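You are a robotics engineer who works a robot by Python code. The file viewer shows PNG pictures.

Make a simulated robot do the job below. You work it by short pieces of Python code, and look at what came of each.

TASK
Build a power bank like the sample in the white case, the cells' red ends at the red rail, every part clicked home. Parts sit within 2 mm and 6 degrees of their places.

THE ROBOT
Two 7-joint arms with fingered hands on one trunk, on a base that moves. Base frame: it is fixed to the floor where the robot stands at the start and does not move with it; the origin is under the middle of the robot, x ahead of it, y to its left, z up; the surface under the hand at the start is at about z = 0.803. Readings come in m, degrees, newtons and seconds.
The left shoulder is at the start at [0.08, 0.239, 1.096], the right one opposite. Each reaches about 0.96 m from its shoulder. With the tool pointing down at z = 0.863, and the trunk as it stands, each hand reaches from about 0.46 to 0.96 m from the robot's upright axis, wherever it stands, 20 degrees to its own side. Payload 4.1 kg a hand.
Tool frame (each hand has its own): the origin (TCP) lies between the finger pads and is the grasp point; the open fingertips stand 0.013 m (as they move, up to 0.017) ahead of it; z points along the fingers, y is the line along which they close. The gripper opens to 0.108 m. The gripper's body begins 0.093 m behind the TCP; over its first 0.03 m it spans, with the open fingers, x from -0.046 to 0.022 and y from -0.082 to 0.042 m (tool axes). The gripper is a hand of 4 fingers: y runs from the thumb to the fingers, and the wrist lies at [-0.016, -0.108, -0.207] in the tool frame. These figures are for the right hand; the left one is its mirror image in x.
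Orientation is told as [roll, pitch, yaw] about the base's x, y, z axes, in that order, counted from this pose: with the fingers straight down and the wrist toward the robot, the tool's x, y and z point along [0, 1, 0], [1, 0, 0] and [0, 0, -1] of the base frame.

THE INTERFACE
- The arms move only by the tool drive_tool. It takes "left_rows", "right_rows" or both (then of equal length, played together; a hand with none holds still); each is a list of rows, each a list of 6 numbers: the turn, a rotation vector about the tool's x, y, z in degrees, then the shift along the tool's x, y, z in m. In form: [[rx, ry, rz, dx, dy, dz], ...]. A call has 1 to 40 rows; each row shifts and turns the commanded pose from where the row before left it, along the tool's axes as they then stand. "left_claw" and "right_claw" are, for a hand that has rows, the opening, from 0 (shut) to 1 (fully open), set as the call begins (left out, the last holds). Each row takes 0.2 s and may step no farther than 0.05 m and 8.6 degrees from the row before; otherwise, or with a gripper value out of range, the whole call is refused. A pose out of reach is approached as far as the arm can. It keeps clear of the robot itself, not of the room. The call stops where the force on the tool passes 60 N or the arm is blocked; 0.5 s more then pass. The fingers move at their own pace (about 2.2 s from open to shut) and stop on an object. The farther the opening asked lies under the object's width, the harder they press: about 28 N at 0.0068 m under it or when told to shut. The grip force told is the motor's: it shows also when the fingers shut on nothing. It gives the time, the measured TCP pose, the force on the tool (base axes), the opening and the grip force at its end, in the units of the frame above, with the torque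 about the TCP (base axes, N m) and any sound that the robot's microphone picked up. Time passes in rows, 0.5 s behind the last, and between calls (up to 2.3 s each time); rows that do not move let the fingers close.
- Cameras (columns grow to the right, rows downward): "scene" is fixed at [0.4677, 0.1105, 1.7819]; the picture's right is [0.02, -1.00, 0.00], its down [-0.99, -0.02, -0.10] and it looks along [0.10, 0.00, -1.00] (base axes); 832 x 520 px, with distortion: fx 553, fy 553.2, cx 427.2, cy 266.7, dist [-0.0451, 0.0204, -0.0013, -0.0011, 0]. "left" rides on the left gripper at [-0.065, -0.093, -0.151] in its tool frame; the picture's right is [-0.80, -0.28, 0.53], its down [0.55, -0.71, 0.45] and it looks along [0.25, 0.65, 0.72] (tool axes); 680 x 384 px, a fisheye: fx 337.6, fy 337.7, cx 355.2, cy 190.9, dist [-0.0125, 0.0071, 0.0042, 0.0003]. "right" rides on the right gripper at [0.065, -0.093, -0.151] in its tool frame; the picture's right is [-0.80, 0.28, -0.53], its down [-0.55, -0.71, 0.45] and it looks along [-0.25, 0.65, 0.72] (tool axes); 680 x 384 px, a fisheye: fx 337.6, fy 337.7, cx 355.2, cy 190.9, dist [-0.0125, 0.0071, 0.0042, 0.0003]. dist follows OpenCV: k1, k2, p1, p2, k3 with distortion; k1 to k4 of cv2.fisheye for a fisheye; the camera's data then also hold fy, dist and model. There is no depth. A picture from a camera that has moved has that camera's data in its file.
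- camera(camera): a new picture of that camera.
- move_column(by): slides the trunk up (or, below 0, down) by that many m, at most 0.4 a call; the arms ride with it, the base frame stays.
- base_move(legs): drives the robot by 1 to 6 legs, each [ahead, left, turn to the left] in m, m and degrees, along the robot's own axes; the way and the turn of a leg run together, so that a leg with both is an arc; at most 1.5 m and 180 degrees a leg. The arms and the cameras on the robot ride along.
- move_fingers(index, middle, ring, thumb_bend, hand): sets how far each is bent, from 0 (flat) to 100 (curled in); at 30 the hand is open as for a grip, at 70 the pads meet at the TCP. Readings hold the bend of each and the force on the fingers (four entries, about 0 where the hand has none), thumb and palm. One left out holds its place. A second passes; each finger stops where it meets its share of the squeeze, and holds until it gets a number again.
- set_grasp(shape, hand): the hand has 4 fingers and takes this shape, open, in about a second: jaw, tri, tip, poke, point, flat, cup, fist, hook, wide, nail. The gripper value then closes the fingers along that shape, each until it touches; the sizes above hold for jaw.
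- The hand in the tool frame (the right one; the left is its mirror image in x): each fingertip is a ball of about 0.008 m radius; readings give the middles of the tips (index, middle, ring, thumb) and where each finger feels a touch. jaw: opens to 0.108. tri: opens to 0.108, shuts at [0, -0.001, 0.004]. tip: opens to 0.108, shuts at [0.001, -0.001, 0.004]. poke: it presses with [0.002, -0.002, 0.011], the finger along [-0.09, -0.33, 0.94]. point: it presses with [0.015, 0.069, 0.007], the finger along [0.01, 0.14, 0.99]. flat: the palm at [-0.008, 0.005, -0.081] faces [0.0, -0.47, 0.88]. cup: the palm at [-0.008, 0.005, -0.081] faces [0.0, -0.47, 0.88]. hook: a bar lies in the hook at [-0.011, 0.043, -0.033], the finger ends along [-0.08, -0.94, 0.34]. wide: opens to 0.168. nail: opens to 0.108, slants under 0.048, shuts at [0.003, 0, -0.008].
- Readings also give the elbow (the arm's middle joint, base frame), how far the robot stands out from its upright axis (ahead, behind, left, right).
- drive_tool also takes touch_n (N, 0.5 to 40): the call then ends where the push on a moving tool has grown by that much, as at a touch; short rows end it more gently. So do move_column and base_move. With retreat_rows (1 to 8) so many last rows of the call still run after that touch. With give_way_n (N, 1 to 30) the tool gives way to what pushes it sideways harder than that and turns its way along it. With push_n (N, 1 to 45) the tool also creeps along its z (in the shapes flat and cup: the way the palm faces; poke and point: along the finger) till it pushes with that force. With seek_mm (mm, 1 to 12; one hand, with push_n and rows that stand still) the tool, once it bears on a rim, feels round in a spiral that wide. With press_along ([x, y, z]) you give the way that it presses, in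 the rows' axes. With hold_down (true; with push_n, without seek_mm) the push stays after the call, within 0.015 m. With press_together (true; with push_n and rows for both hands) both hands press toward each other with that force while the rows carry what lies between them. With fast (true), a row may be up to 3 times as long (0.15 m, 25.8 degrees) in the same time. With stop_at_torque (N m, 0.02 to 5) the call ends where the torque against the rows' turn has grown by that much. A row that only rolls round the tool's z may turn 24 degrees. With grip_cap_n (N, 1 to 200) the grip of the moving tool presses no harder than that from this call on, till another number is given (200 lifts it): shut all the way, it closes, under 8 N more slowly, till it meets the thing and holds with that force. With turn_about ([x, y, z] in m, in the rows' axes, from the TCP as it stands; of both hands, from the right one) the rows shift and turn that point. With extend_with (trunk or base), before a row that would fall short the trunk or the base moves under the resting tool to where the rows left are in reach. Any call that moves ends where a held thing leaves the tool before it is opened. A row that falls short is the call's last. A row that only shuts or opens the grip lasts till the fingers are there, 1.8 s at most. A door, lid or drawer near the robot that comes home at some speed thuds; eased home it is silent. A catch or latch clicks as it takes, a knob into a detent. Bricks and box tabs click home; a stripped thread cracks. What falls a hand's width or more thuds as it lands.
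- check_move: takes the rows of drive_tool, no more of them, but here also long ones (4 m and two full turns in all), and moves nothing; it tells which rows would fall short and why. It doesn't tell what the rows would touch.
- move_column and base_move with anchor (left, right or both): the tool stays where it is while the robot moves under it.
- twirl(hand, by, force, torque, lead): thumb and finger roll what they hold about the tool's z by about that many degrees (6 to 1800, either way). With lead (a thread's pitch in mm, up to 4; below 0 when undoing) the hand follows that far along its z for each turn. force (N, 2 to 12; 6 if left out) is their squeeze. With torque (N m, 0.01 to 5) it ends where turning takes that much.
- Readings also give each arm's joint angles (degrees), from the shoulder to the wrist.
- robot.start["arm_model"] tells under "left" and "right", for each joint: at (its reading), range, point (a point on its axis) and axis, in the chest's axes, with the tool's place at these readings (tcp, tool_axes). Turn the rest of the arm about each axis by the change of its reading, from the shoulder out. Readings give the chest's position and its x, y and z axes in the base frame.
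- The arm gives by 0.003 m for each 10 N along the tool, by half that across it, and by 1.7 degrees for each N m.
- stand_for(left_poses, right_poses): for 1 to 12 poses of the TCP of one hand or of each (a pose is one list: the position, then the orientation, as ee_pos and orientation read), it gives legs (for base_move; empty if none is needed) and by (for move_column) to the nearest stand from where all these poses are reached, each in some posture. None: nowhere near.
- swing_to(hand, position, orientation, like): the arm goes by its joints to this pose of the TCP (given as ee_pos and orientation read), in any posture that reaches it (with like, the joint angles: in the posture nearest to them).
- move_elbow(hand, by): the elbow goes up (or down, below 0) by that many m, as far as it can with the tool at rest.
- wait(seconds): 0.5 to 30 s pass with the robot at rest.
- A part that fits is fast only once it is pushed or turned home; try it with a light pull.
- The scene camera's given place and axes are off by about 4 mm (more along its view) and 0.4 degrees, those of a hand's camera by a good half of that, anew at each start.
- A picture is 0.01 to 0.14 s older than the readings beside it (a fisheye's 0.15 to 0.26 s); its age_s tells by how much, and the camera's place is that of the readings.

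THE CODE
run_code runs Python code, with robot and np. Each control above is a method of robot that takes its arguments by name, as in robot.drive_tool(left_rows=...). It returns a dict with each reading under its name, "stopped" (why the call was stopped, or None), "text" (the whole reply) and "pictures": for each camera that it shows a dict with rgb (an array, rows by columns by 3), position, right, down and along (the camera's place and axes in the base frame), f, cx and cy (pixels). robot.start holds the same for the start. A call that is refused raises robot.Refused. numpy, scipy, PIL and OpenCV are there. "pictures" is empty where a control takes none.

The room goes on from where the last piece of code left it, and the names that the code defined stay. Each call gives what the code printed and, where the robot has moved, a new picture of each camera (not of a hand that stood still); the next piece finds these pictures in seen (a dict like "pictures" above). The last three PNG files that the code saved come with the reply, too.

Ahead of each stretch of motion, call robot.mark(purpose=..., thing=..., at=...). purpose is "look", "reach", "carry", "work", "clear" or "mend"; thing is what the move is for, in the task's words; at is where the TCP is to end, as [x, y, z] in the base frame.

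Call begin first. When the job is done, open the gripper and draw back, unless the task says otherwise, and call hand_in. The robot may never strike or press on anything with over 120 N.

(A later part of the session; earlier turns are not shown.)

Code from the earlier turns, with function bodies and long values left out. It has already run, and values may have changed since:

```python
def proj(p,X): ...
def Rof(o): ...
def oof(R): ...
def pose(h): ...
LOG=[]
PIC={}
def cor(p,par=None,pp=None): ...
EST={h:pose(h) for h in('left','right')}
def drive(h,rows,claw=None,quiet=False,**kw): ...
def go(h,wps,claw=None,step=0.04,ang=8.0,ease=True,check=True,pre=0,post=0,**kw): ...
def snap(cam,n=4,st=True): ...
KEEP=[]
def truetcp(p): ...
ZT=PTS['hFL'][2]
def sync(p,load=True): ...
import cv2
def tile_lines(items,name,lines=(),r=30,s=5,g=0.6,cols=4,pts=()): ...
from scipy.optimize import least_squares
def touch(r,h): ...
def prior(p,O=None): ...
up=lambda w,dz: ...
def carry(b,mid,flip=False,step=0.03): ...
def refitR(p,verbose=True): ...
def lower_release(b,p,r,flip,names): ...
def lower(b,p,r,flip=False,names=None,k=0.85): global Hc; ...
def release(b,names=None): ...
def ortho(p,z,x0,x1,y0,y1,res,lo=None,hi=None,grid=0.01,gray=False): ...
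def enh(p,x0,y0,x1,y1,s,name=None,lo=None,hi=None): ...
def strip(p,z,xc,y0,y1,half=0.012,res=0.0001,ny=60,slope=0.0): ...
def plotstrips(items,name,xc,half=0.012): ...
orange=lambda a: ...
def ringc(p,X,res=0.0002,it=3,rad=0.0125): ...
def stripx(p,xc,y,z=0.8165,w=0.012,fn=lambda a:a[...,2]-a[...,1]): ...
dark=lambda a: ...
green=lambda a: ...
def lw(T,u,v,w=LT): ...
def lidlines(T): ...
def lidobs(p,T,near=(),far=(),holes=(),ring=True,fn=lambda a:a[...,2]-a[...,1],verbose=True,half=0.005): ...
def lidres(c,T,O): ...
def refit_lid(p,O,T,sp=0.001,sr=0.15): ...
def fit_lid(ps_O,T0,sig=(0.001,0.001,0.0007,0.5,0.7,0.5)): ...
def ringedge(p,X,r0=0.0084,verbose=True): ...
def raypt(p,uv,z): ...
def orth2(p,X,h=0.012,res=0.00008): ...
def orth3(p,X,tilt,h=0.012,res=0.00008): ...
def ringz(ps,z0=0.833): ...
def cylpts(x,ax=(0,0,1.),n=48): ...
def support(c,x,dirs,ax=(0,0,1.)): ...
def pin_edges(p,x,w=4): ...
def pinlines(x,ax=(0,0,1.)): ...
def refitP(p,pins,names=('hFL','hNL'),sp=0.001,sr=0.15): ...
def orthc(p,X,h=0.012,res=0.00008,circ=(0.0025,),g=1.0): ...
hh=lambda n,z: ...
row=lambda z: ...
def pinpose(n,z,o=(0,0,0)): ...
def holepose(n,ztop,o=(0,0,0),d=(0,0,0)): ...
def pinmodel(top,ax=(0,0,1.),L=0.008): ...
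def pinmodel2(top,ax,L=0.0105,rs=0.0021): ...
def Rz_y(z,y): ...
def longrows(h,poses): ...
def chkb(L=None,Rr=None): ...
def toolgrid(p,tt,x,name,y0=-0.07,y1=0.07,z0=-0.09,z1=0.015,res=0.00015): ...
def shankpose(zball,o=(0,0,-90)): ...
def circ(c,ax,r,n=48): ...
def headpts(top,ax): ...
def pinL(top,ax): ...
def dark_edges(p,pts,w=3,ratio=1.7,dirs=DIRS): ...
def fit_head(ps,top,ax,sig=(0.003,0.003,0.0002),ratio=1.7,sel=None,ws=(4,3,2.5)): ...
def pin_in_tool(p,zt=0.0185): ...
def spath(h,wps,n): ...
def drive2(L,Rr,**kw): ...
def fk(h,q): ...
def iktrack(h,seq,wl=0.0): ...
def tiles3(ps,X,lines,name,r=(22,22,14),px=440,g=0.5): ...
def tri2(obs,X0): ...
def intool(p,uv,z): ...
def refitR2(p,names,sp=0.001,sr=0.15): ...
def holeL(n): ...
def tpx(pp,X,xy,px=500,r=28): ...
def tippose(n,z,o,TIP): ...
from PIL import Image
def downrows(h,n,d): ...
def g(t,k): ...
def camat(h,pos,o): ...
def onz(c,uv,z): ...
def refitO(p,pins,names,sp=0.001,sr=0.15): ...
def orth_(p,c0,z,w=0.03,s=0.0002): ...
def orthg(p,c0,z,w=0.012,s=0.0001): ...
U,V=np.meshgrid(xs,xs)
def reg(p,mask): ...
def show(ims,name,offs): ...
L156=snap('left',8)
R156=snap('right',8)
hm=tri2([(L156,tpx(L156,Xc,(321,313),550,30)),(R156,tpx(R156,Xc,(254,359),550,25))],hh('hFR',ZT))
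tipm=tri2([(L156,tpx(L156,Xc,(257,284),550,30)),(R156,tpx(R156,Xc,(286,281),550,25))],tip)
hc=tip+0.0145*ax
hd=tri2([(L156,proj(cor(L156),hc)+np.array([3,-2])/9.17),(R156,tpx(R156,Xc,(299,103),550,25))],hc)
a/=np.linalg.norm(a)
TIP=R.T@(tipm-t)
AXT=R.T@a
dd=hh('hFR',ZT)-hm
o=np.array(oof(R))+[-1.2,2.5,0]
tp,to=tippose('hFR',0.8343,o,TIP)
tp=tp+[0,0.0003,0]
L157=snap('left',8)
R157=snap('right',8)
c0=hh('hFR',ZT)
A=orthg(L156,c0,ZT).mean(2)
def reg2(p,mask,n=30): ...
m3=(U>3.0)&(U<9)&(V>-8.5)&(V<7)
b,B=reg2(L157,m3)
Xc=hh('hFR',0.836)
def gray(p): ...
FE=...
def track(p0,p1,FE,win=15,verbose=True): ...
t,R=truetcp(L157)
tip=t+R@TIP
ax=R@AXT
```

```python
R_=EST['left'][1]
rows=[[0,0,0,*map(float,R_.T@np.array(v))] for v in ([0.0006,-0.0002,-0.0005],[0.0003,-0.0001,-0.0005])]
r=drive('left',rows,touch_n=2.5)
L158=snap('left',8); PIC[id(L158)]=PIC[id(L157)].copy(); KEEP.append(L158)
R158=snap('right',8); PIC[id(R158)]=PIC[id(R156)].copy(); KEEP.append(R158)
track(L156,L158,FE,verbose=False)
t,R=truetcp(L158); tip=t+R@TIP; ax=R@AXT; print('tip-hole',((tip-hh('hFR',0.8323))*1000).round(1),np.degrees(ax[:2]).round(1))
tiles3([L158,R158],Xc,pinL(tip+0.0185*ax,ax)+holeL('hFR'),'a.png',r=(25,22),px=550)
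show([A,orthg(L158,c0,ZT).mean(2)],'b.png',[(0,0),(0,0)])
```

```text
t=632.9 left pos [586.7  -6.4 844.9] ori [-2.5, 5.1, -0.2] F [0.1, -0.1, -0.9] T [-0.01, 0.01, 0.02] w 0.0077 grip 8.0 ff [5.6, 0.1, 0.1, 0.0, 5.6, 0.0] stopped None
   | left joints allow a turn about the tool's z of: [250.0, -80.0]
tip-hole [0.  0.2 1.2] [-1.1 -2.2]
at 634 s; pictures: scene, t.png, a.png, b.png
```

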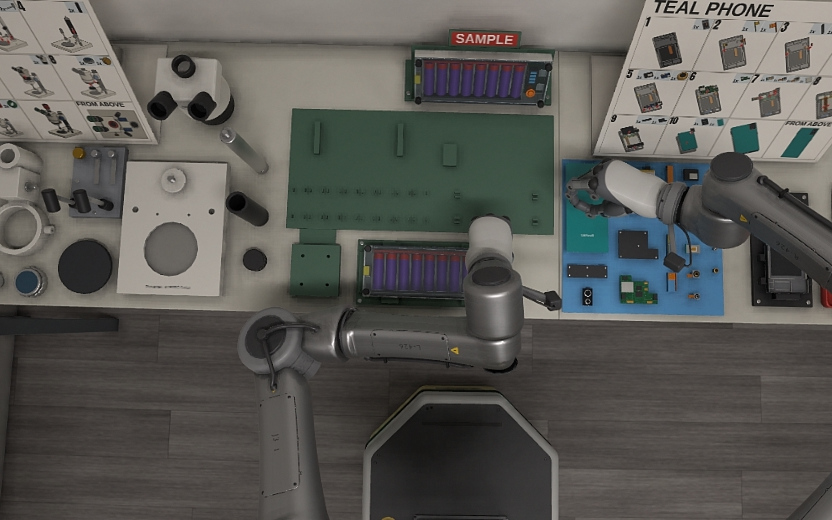

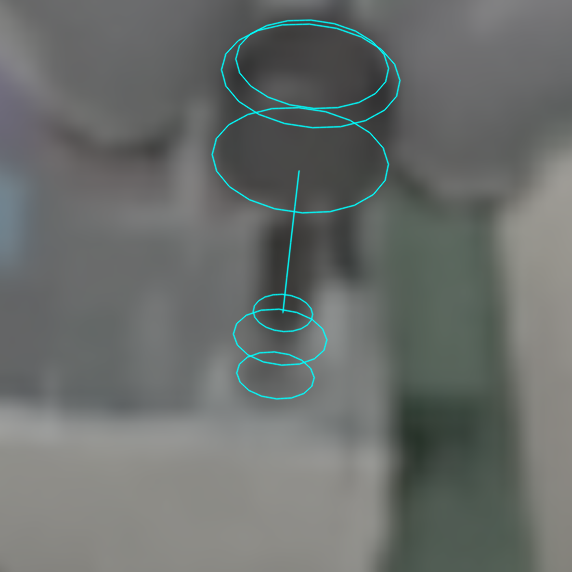

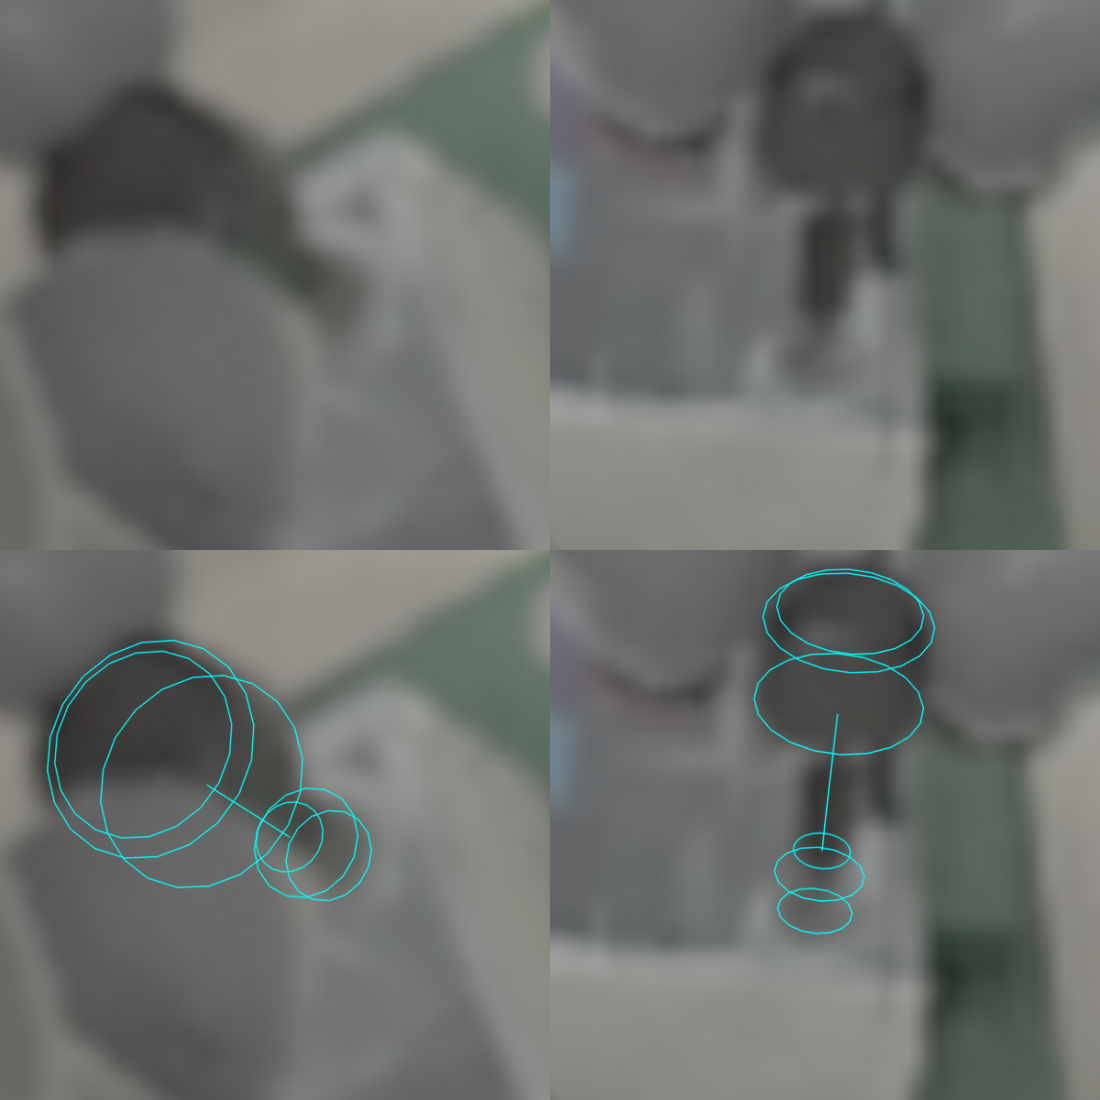

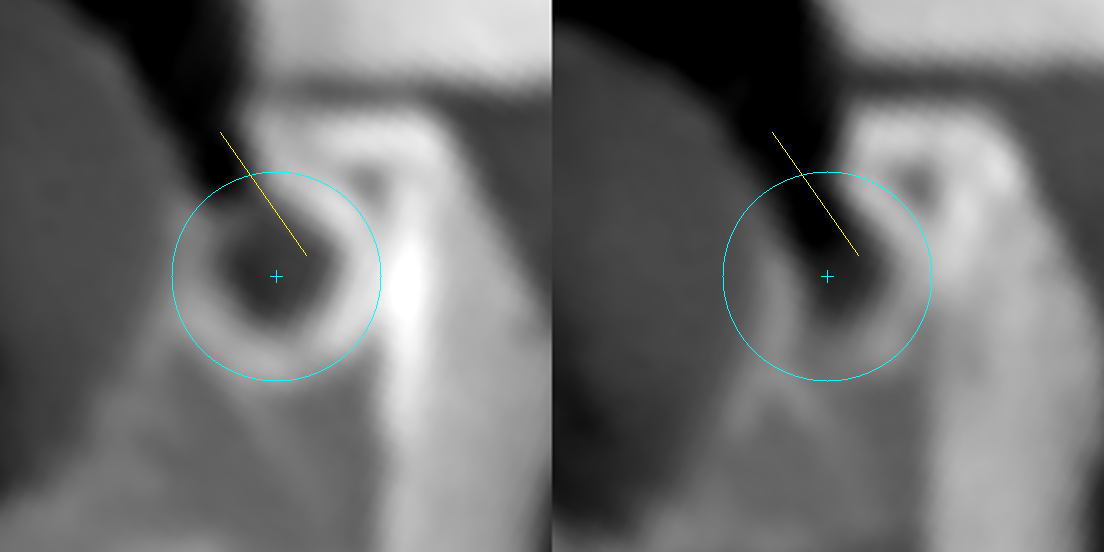

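```python
robot.mark(purpose='carry',thing='fourth pin',at=[0.5885,-0.008,0.833])
r=drive('left',downrows('left',11,0.0012),touch_n=4.5); touch(r,'left')
L159=snap('left',6); PIC[id(L159)]=PIC[id(L158)].copy(); KEEP.append(L159)
R159=snap('right',8); PIC[id(R159)]=PIC[id(R156)].copy(); KEEP.append(R159)
track(L156,L159,FE,verbose=False)
t,R=truetcp(L159); tip=t+R@TIP; ax=R@AXT; print('tip-hole',((tip-hh('hFR',0.8323))*1000).round(1),np.degrees(ax[:2]).round(1))
tiles3([L159,R159],Xc,pinL(tip+0.0185*ax,ax)+holeL('hFR'),'a.png',r=(25,22),px=550)
```

```text
t=636.6 left pos [587.   -5.6 831. ] ori [-2.5, 5.0, -0.2] F [0.3, -0.4, 3.2] T [0.0, -0.01, 0.03] w 0.0086 grip 7.6 ff [7.1, 0.0, 0.0, 0.1, 6.4, 0.0] stopped None
   | left joints allow a turn about the tool's z of: [250.0, -80.0]
['left_fingertips: [[-0.003, 0.0101, -0.0097], [0.0098, -0.0026, -0.0639], [0.0276, -0.0047, -0.0705], [-0.0022, -0.0116, -0.0089]]', 'left_touch: [[-0.0045, 0.0042, -0.0077], -, -, [-0.0023, -0.006, -0.0085]]']
tip-hole [ -0.6   1.1 -10.8] [-1.2 -2.2]
at 638 s; pictures: scene, left, t.png, a.png
```

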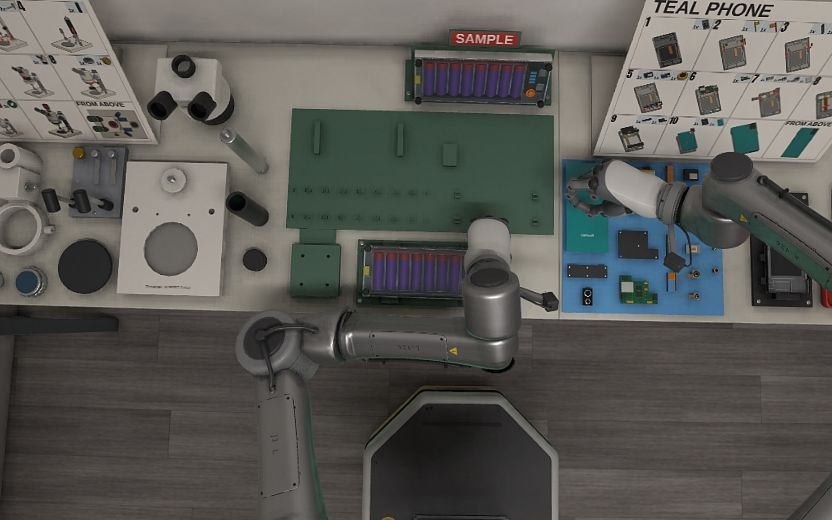

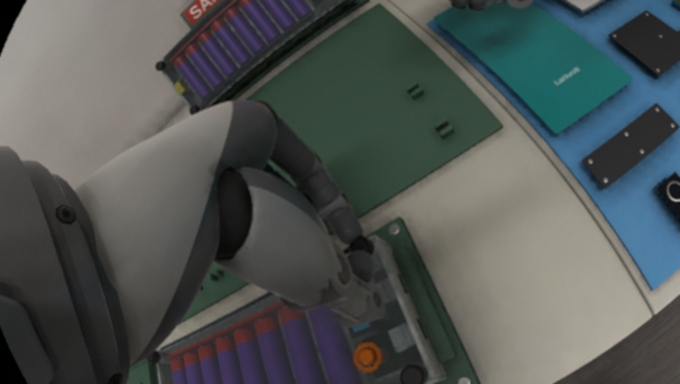

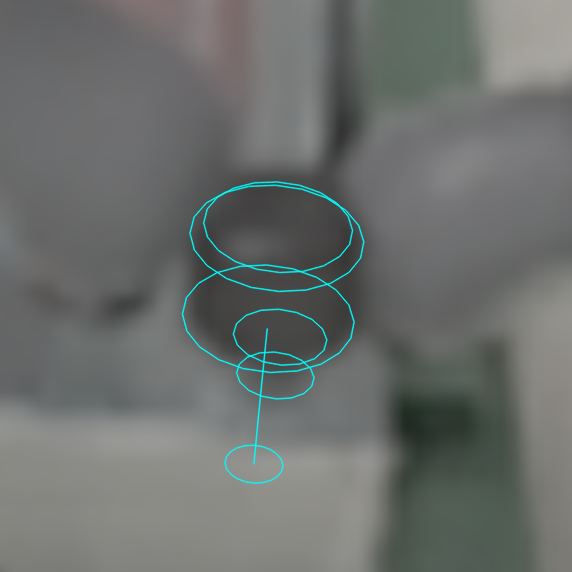

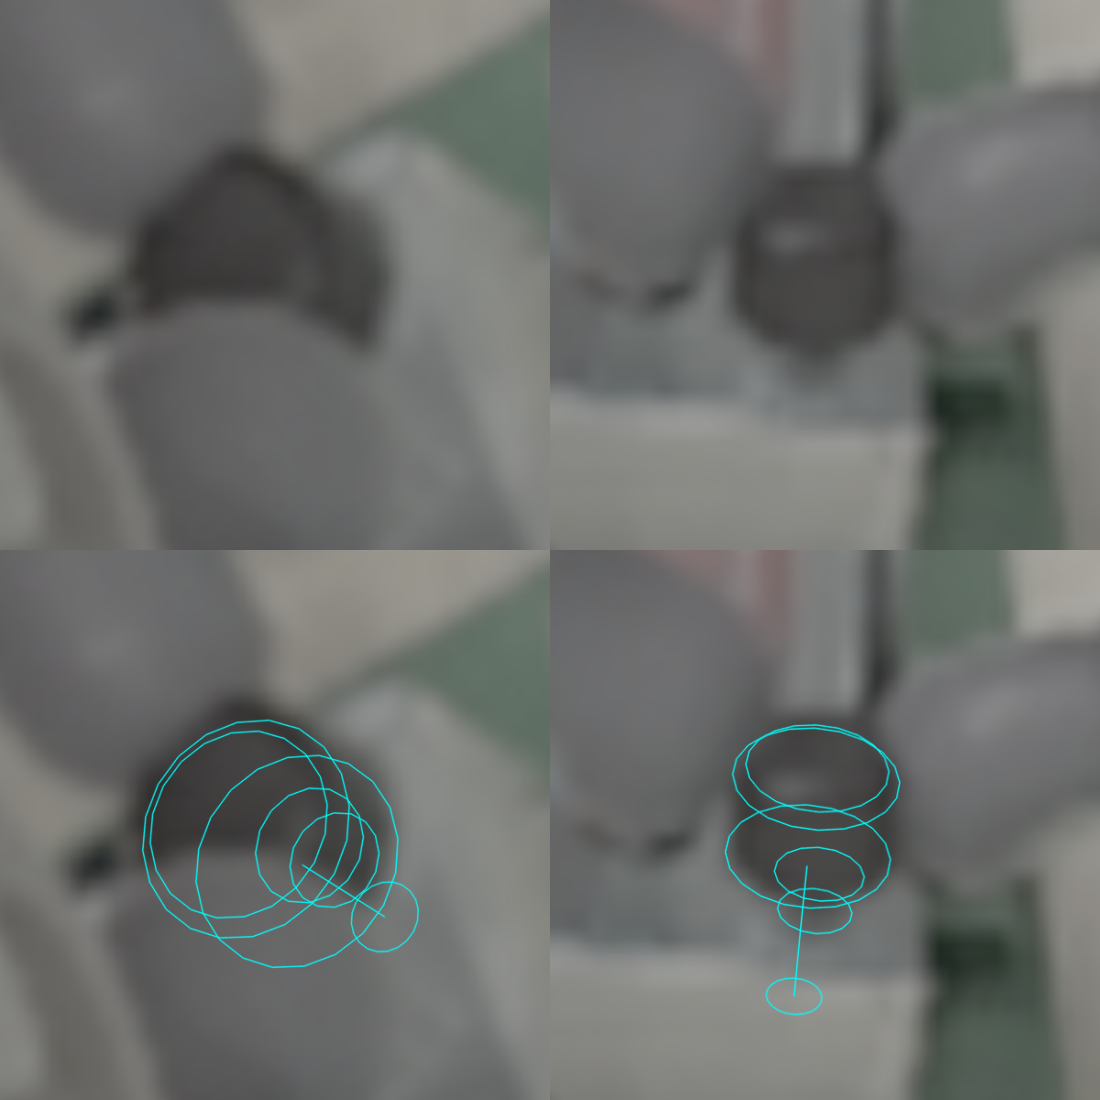

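```python
robot.mark(purpose='work',thing='fourth pin',at=[0.5885,-0.008,0.830])
r=drive('left',downrows('left',5,0.001),touch_n=9); touch(r,'left')
L160=snap('left',6); PIC[id(L160)]=PIC[id(L159)].copy(); KEEP.append(L160)
R160=snap('right',8); PIC[id(R160)]=PIC[id(R156)].copy(); KEEP.append(R160)
track(L156,L160,FE,verbose=False)
tiles3([L160,R160],Xc,pinL(hh('hFR',0.8403),(0,0,1.)),'a.png',r=(25,22),px=550)
```

```text
t=639.1 left pos [587.9  -6.1 830.4] ori [-2.6, 5.0, -0.1] F [-0.3, 2.0, 11.3] T [-0.09, -0.02, 0.0] w 0.0103 grip 7.4 ff [17.5, 0.1, 0.1, 0.1, 9.0, 0.0] stopped None
   | left joints allow a turn about the tool's z of: [250.0, -80.0]
   | heard: snap
['left_fingertips: [[-0.0032, 0.0104, -0.01], [0.0098, -0.0026, -0.0639], [0.0276, -0.0047, -0.0705], [-0.0022, -0.0116, -0.0089]]', 'left_touch: [[-0.0058, 0.0071, -0.0045], -, -, [-0.0032, -0.0059, -0.008]]', 'heard: snap']
at 640 s; pictures: scene, t.png, a.png
```

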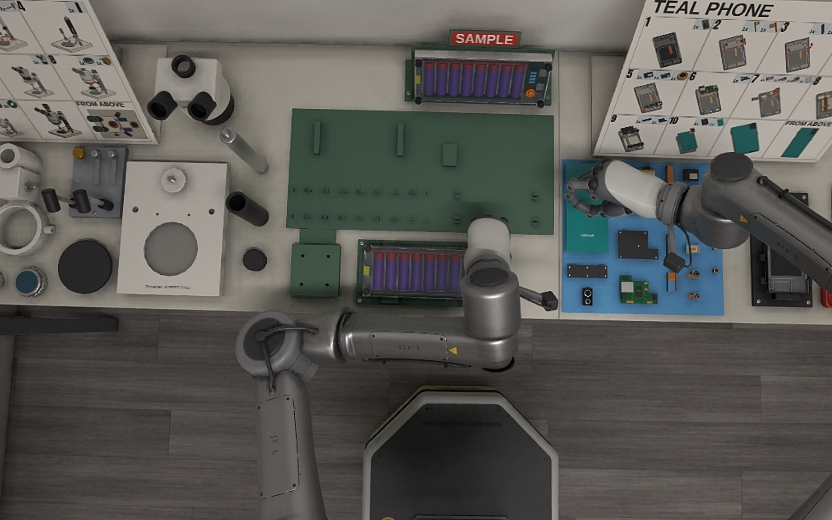

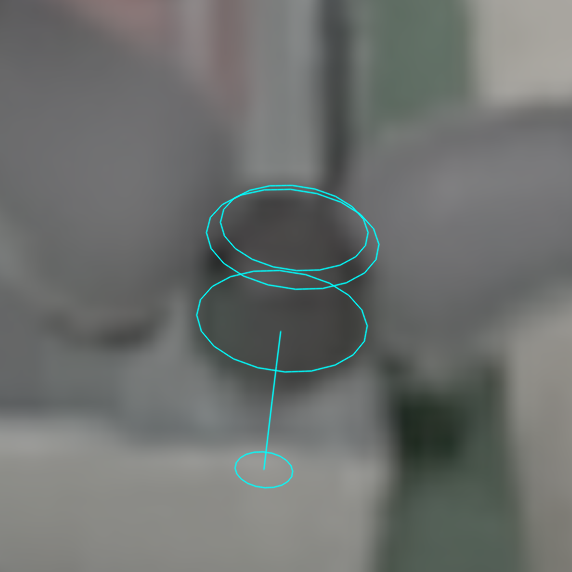

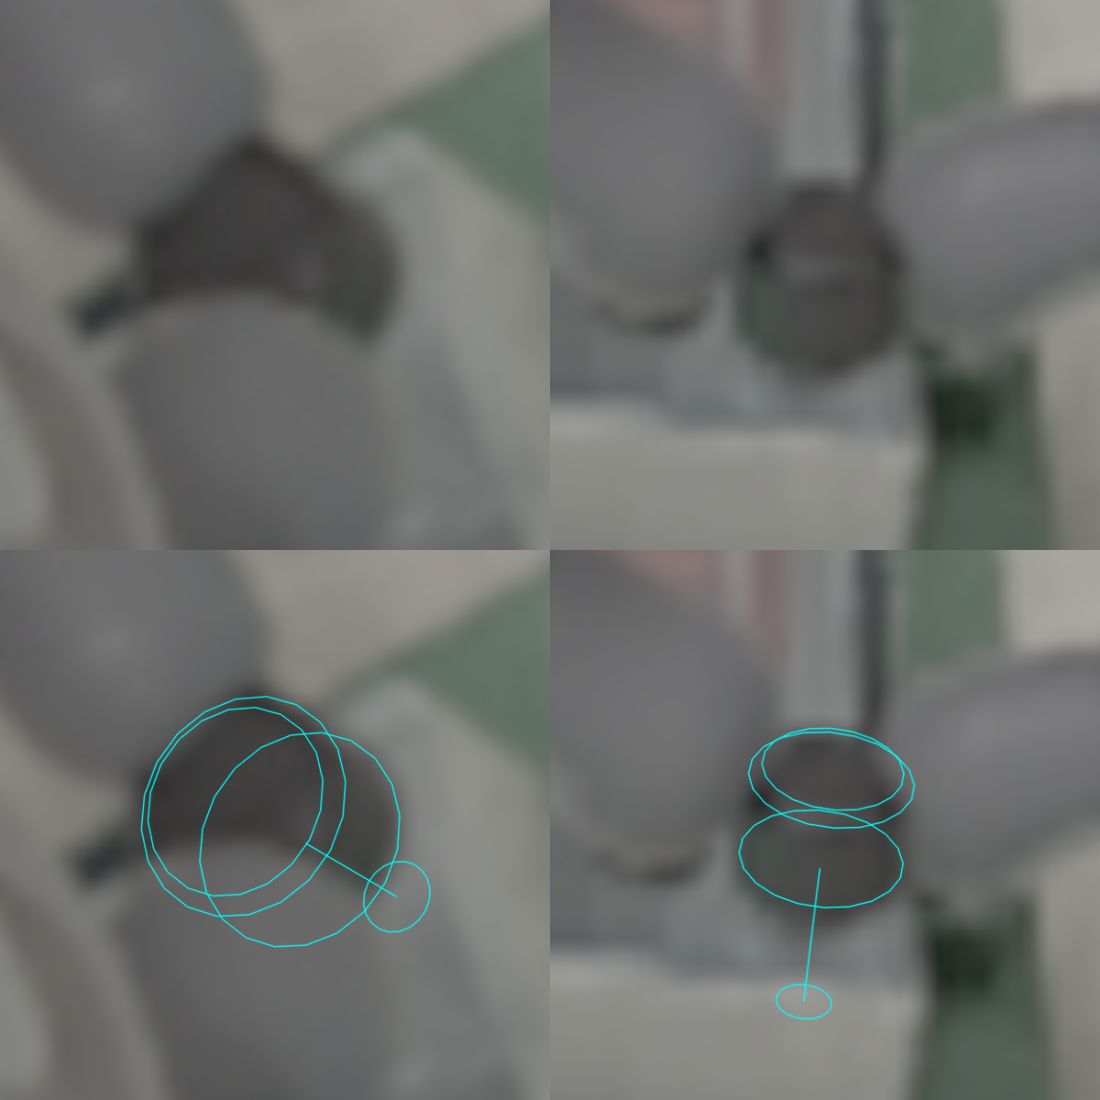

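```python
PL=np.array([0.53,0.27,0.96]); PR=np.array([0.57,-0.2,0.96])
robot.mark(purpose='clear',thing='power bank',at=PL.tolist())
r=drive('left',downrows('left',1,-0.003)+downrows('left',1,-0.003)+downrows('left',1,-0.007)+downrows('left',2,-0.012)+downrows('left',1,-0.008),claw=0.25); touch(r,'left')
EST['left']=pose('left'); EST['right']=pose('right')
p0,R0=EST['left']; n=13
rowsL,sq=spath('left',[(p0+[-0.008,0.04,0.045],R0,0.25),(PL,Rof((0,0,-10)),1.0)],n)
rowsR,sr_=spath('right',[(PR,Rof((0,0,20)),1.0)],n)
tx=robot.check_move(left_rows=rowsL,right_rows=rowsR)['text']; print(tx[:200])
if 'every row is in reach' in tx:
    r=drive2(rowsL,rowsR,left_claw=1.0,right_claw=1.0)
    L161=snap('left',8); R161=snap('right',8); S161=snap('scene',8)
```

```text
t=641.8 left pos [586.9  -5.6 872. ] ori [-2.4, 5.0, -0.2] F [0.0, 0.5, -0.6] T [0.01, -0.01, 0.01] w 0.0278 grip 0.0 ff [0.0, 0.0, 0.2, 0.0, 0.1, 0.0] stopped None
   | left joints allow a turn about the tool's z of: [250.0, -80.0]
['left_fingertips: [[-0.0012, 0.0208, -0.0075], [0.0084, -0.0043, -0.0508], [0.0269, -0.0069, -0.0607], [0.0001, -0.0217, -0.0092]]']
right hand would fall short: row 9, 10, 11, 12, 13 (row 9: joint 3, 5 at its end (1 is at the shoulder); short by 0.012 m and 3.0 degrees; another posture of the arm reaches the last pose; with extend
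at 642 s; pictures: scene, left
```

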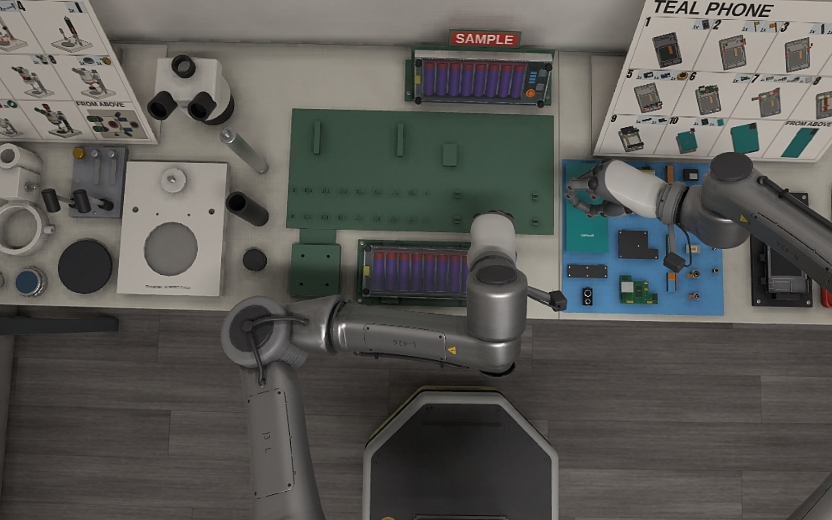

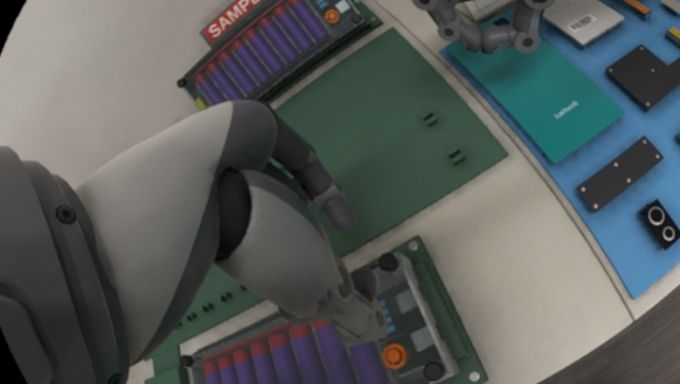

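```python
for PR in (np.array([0.64,-0.15,0.95]),np.array([0.66,-0.14,0.94])):
    rowsR,sr_=spath('right',[(PR,EST['right'][1],1.0)],n)
    tx=robot.check_move(left_rows=rowsL,right_rows=rowsR)['text']; print(tx[:200])
    if 'every row is in reach' in tx: break
if 'every row is in reach' in tx:
    robot.mark(purpose='clear',thing='power bank',at=PL.tolist())
    r=drive2(rowsL,rowsR,left_claw=1.0,right_claw=1.0)
    L161=snap('left',8); R161=snap('right',8); S161=snap('scene',8)
    im=S161['rgb']
    a_=cv2.resize(im[230:320,345:515],None,fx=6,fy=6,interpolation=cv2.INTER_CUBIC); b_=cv2.resize(im[35:125,395:565],None,fx=6,fy=6,interpolation=cv2.INTER_CUBIC)
    Image.fromarray(np.clip((np.vstack([b_,a_])/255.)**0.7*255,0,255).astype(np.uint8)).save('a.png')
```

```text
every row is in reach
left fingertips at the last pose, as now bent (base frame): [[0.549, 0.264, 0.966], [0.527, 0.278, 1.009], [0.527, 0.297, 1.018], [0.507, 0.273, 0.968]]
right fingertips at the l
t=645.7 left pos [527.6 269.2 956.9] ori [-0.1, 0.3, -9.7] F [-0.3, 0.2, 0.6] T [-0.01, -0.01, -0.01] w 0.1036 grip 0.0 ff [0.1, 0.0, 0.0, 0.0, 0.0, 0.1] stopped None
   | left joints allow a turn about the tool's z of: [240.0, -100.0]
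   | right joints allow a turn about the tool's z of: [40.0, -110.0]
t=645.7 right pos [ 639.7 -150.   947.9] ori [15.1, -19.8, 52.3] F [-0.2, 0.4, -0.1] T [-0.02, -0.01, 0.0] w 0.1047 grip 0.1 ff [0.0, 0.0, 0.1, 0.0, 0.0, 0.1] stopped None
   | left joints allow a turn about the tool's z of: [240.0, -100.0]
   | right joints allow a turn about the tool's z of: [40.0, -110.0]
at 647 s; pictures: scene, right, left, a.png
```

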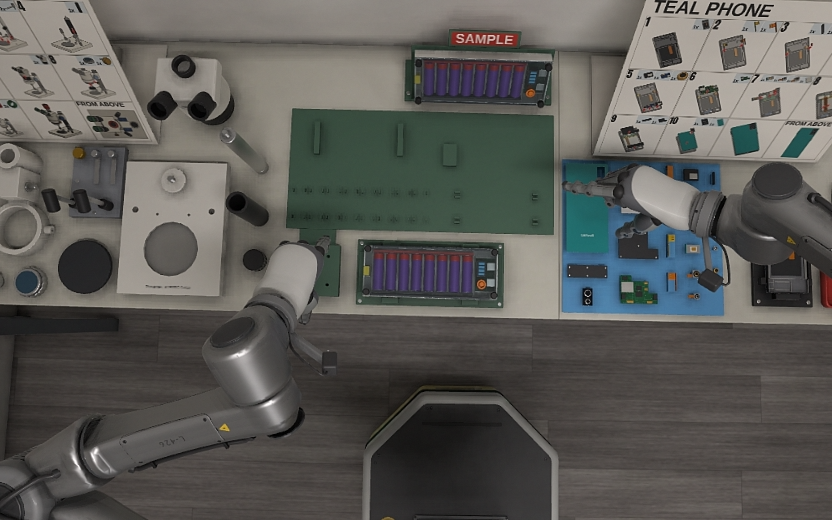

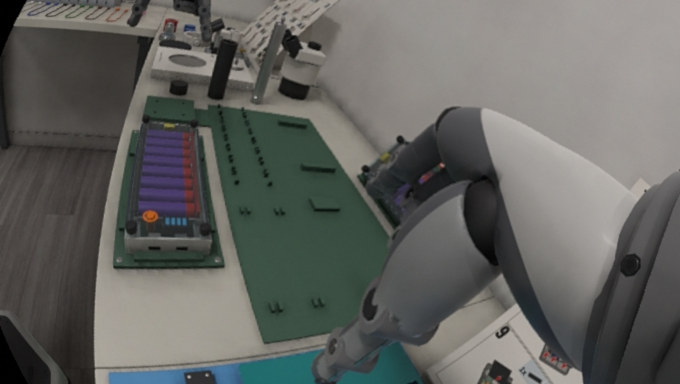

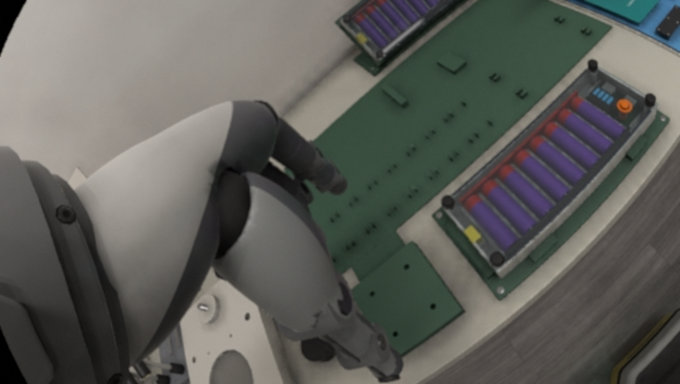

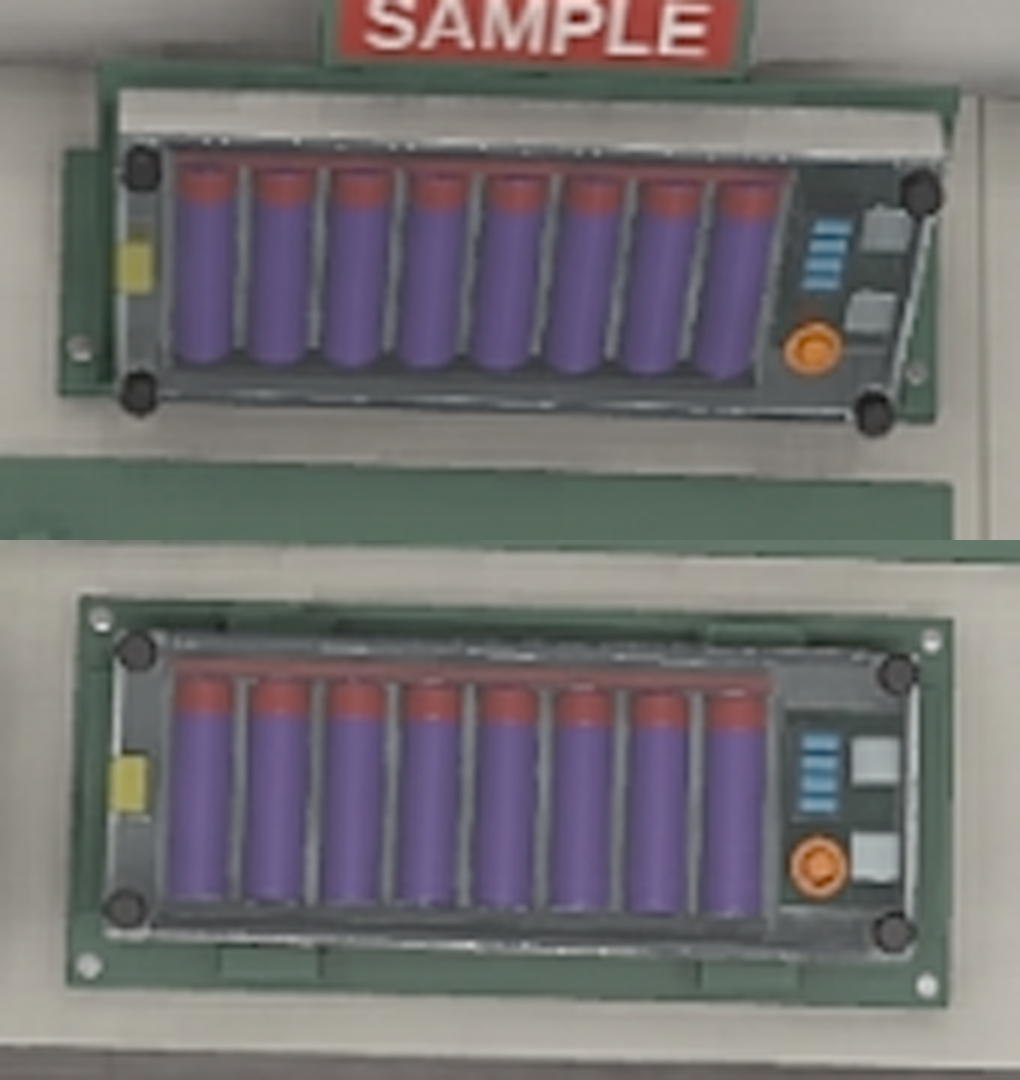

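```python
print('snaps at',[(g(t_,'time'),g(t_,'heard')) for t_ in LOG if g(t_,'heard')])
PIC[id(L161)]=prior(L161); PIC[id(R161)]=np.zeros(6); KEEP+= [L161,R161]
items=[(p,hh(n_,0.836)) for p in (L161,R161) for n_ in ('hNL','hFL','hFR','hNR')]
tile_lines(items,'a.png',lines=sum([pinL(hh(n_,0.8403),(0,0,1.))[:60] for n_ in ('hNL','hFL','hFR','hNR')],[]),r=16,s=9,g=0.5,cols=4)
s0=robot.start['pictures']['scene']['rgb'].astype(np.float32); s1=S161['rgb'].astype(np.float32)
d=np.abs(cv2.GaussianBlur(s0,(0,0),1)*(s1.mean()/s0.mean())-cv2.GaussianBlur(s1,(0,0),1)).max(2)
Image.fromarray(np.vstack([s0[:340].astype(np.uint8),s1[:340].astype(np.uint8),np.dstack([np.clip(d[:340]*4,0,255).astype(np.uint8)]*3)])).save('b.png')
```

```text
snaps at [('34.2', 'snap'), ('62.1', 'snap'), ('104.3', 'snap'), ('117.5', 'snap'), ('135.9', 'snap'), ('186.6', 'snap'), ('226.8', 'snap'), ('249.6', 'snap'), ('274.3', 'snap'), ('291.6', 'snap'), ('308.4', 'snap'), ('331.1', 'snap'), ('370.9', 'snap'), ('402.9', 'snap'), ('440.6', 'snap'), ('537.4', 'snap'), ('573.1', 'snap'), ('609.8', 'snap'), ('639.1', 'snap')]
at 647 s; pictures: a.png, b.png
```

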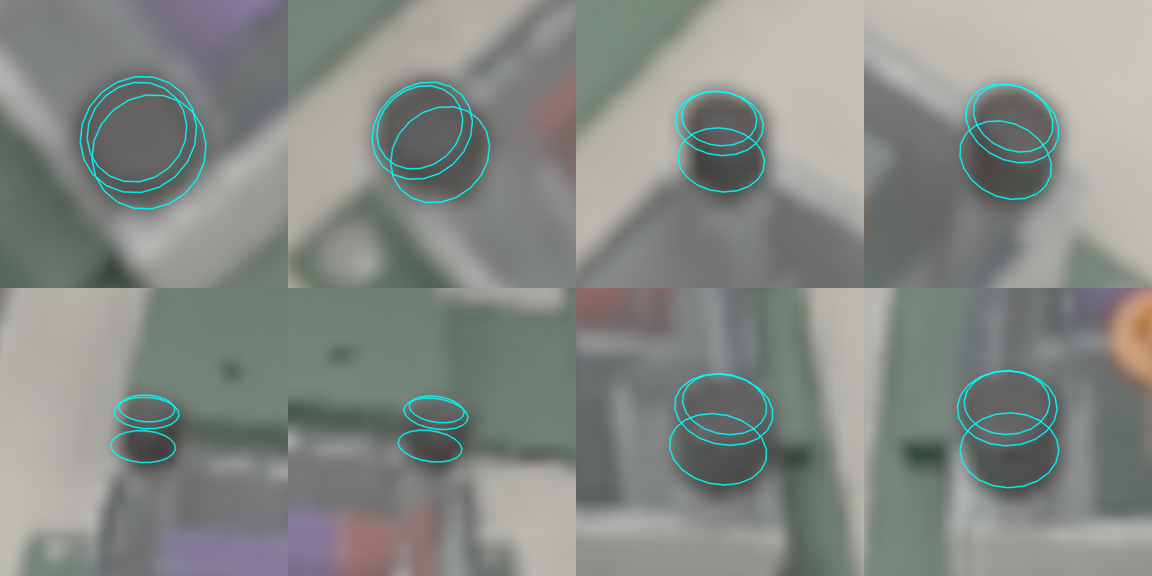

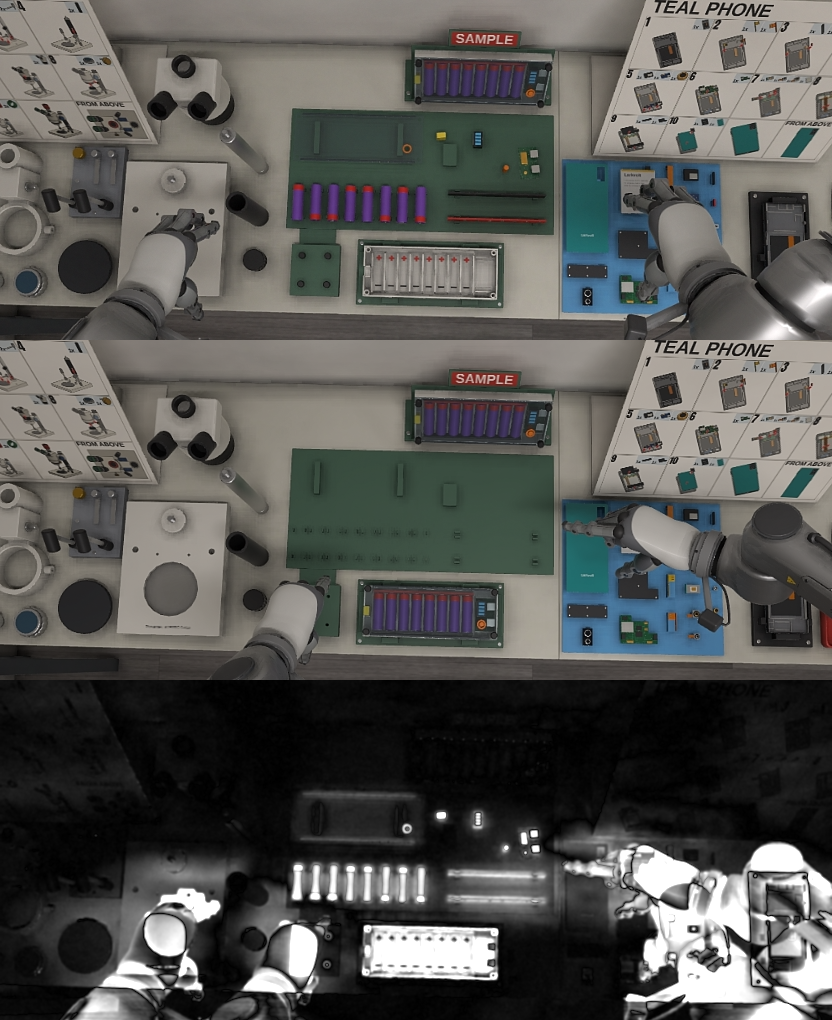

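Request:
hand_in()

```text
Handed in.
```

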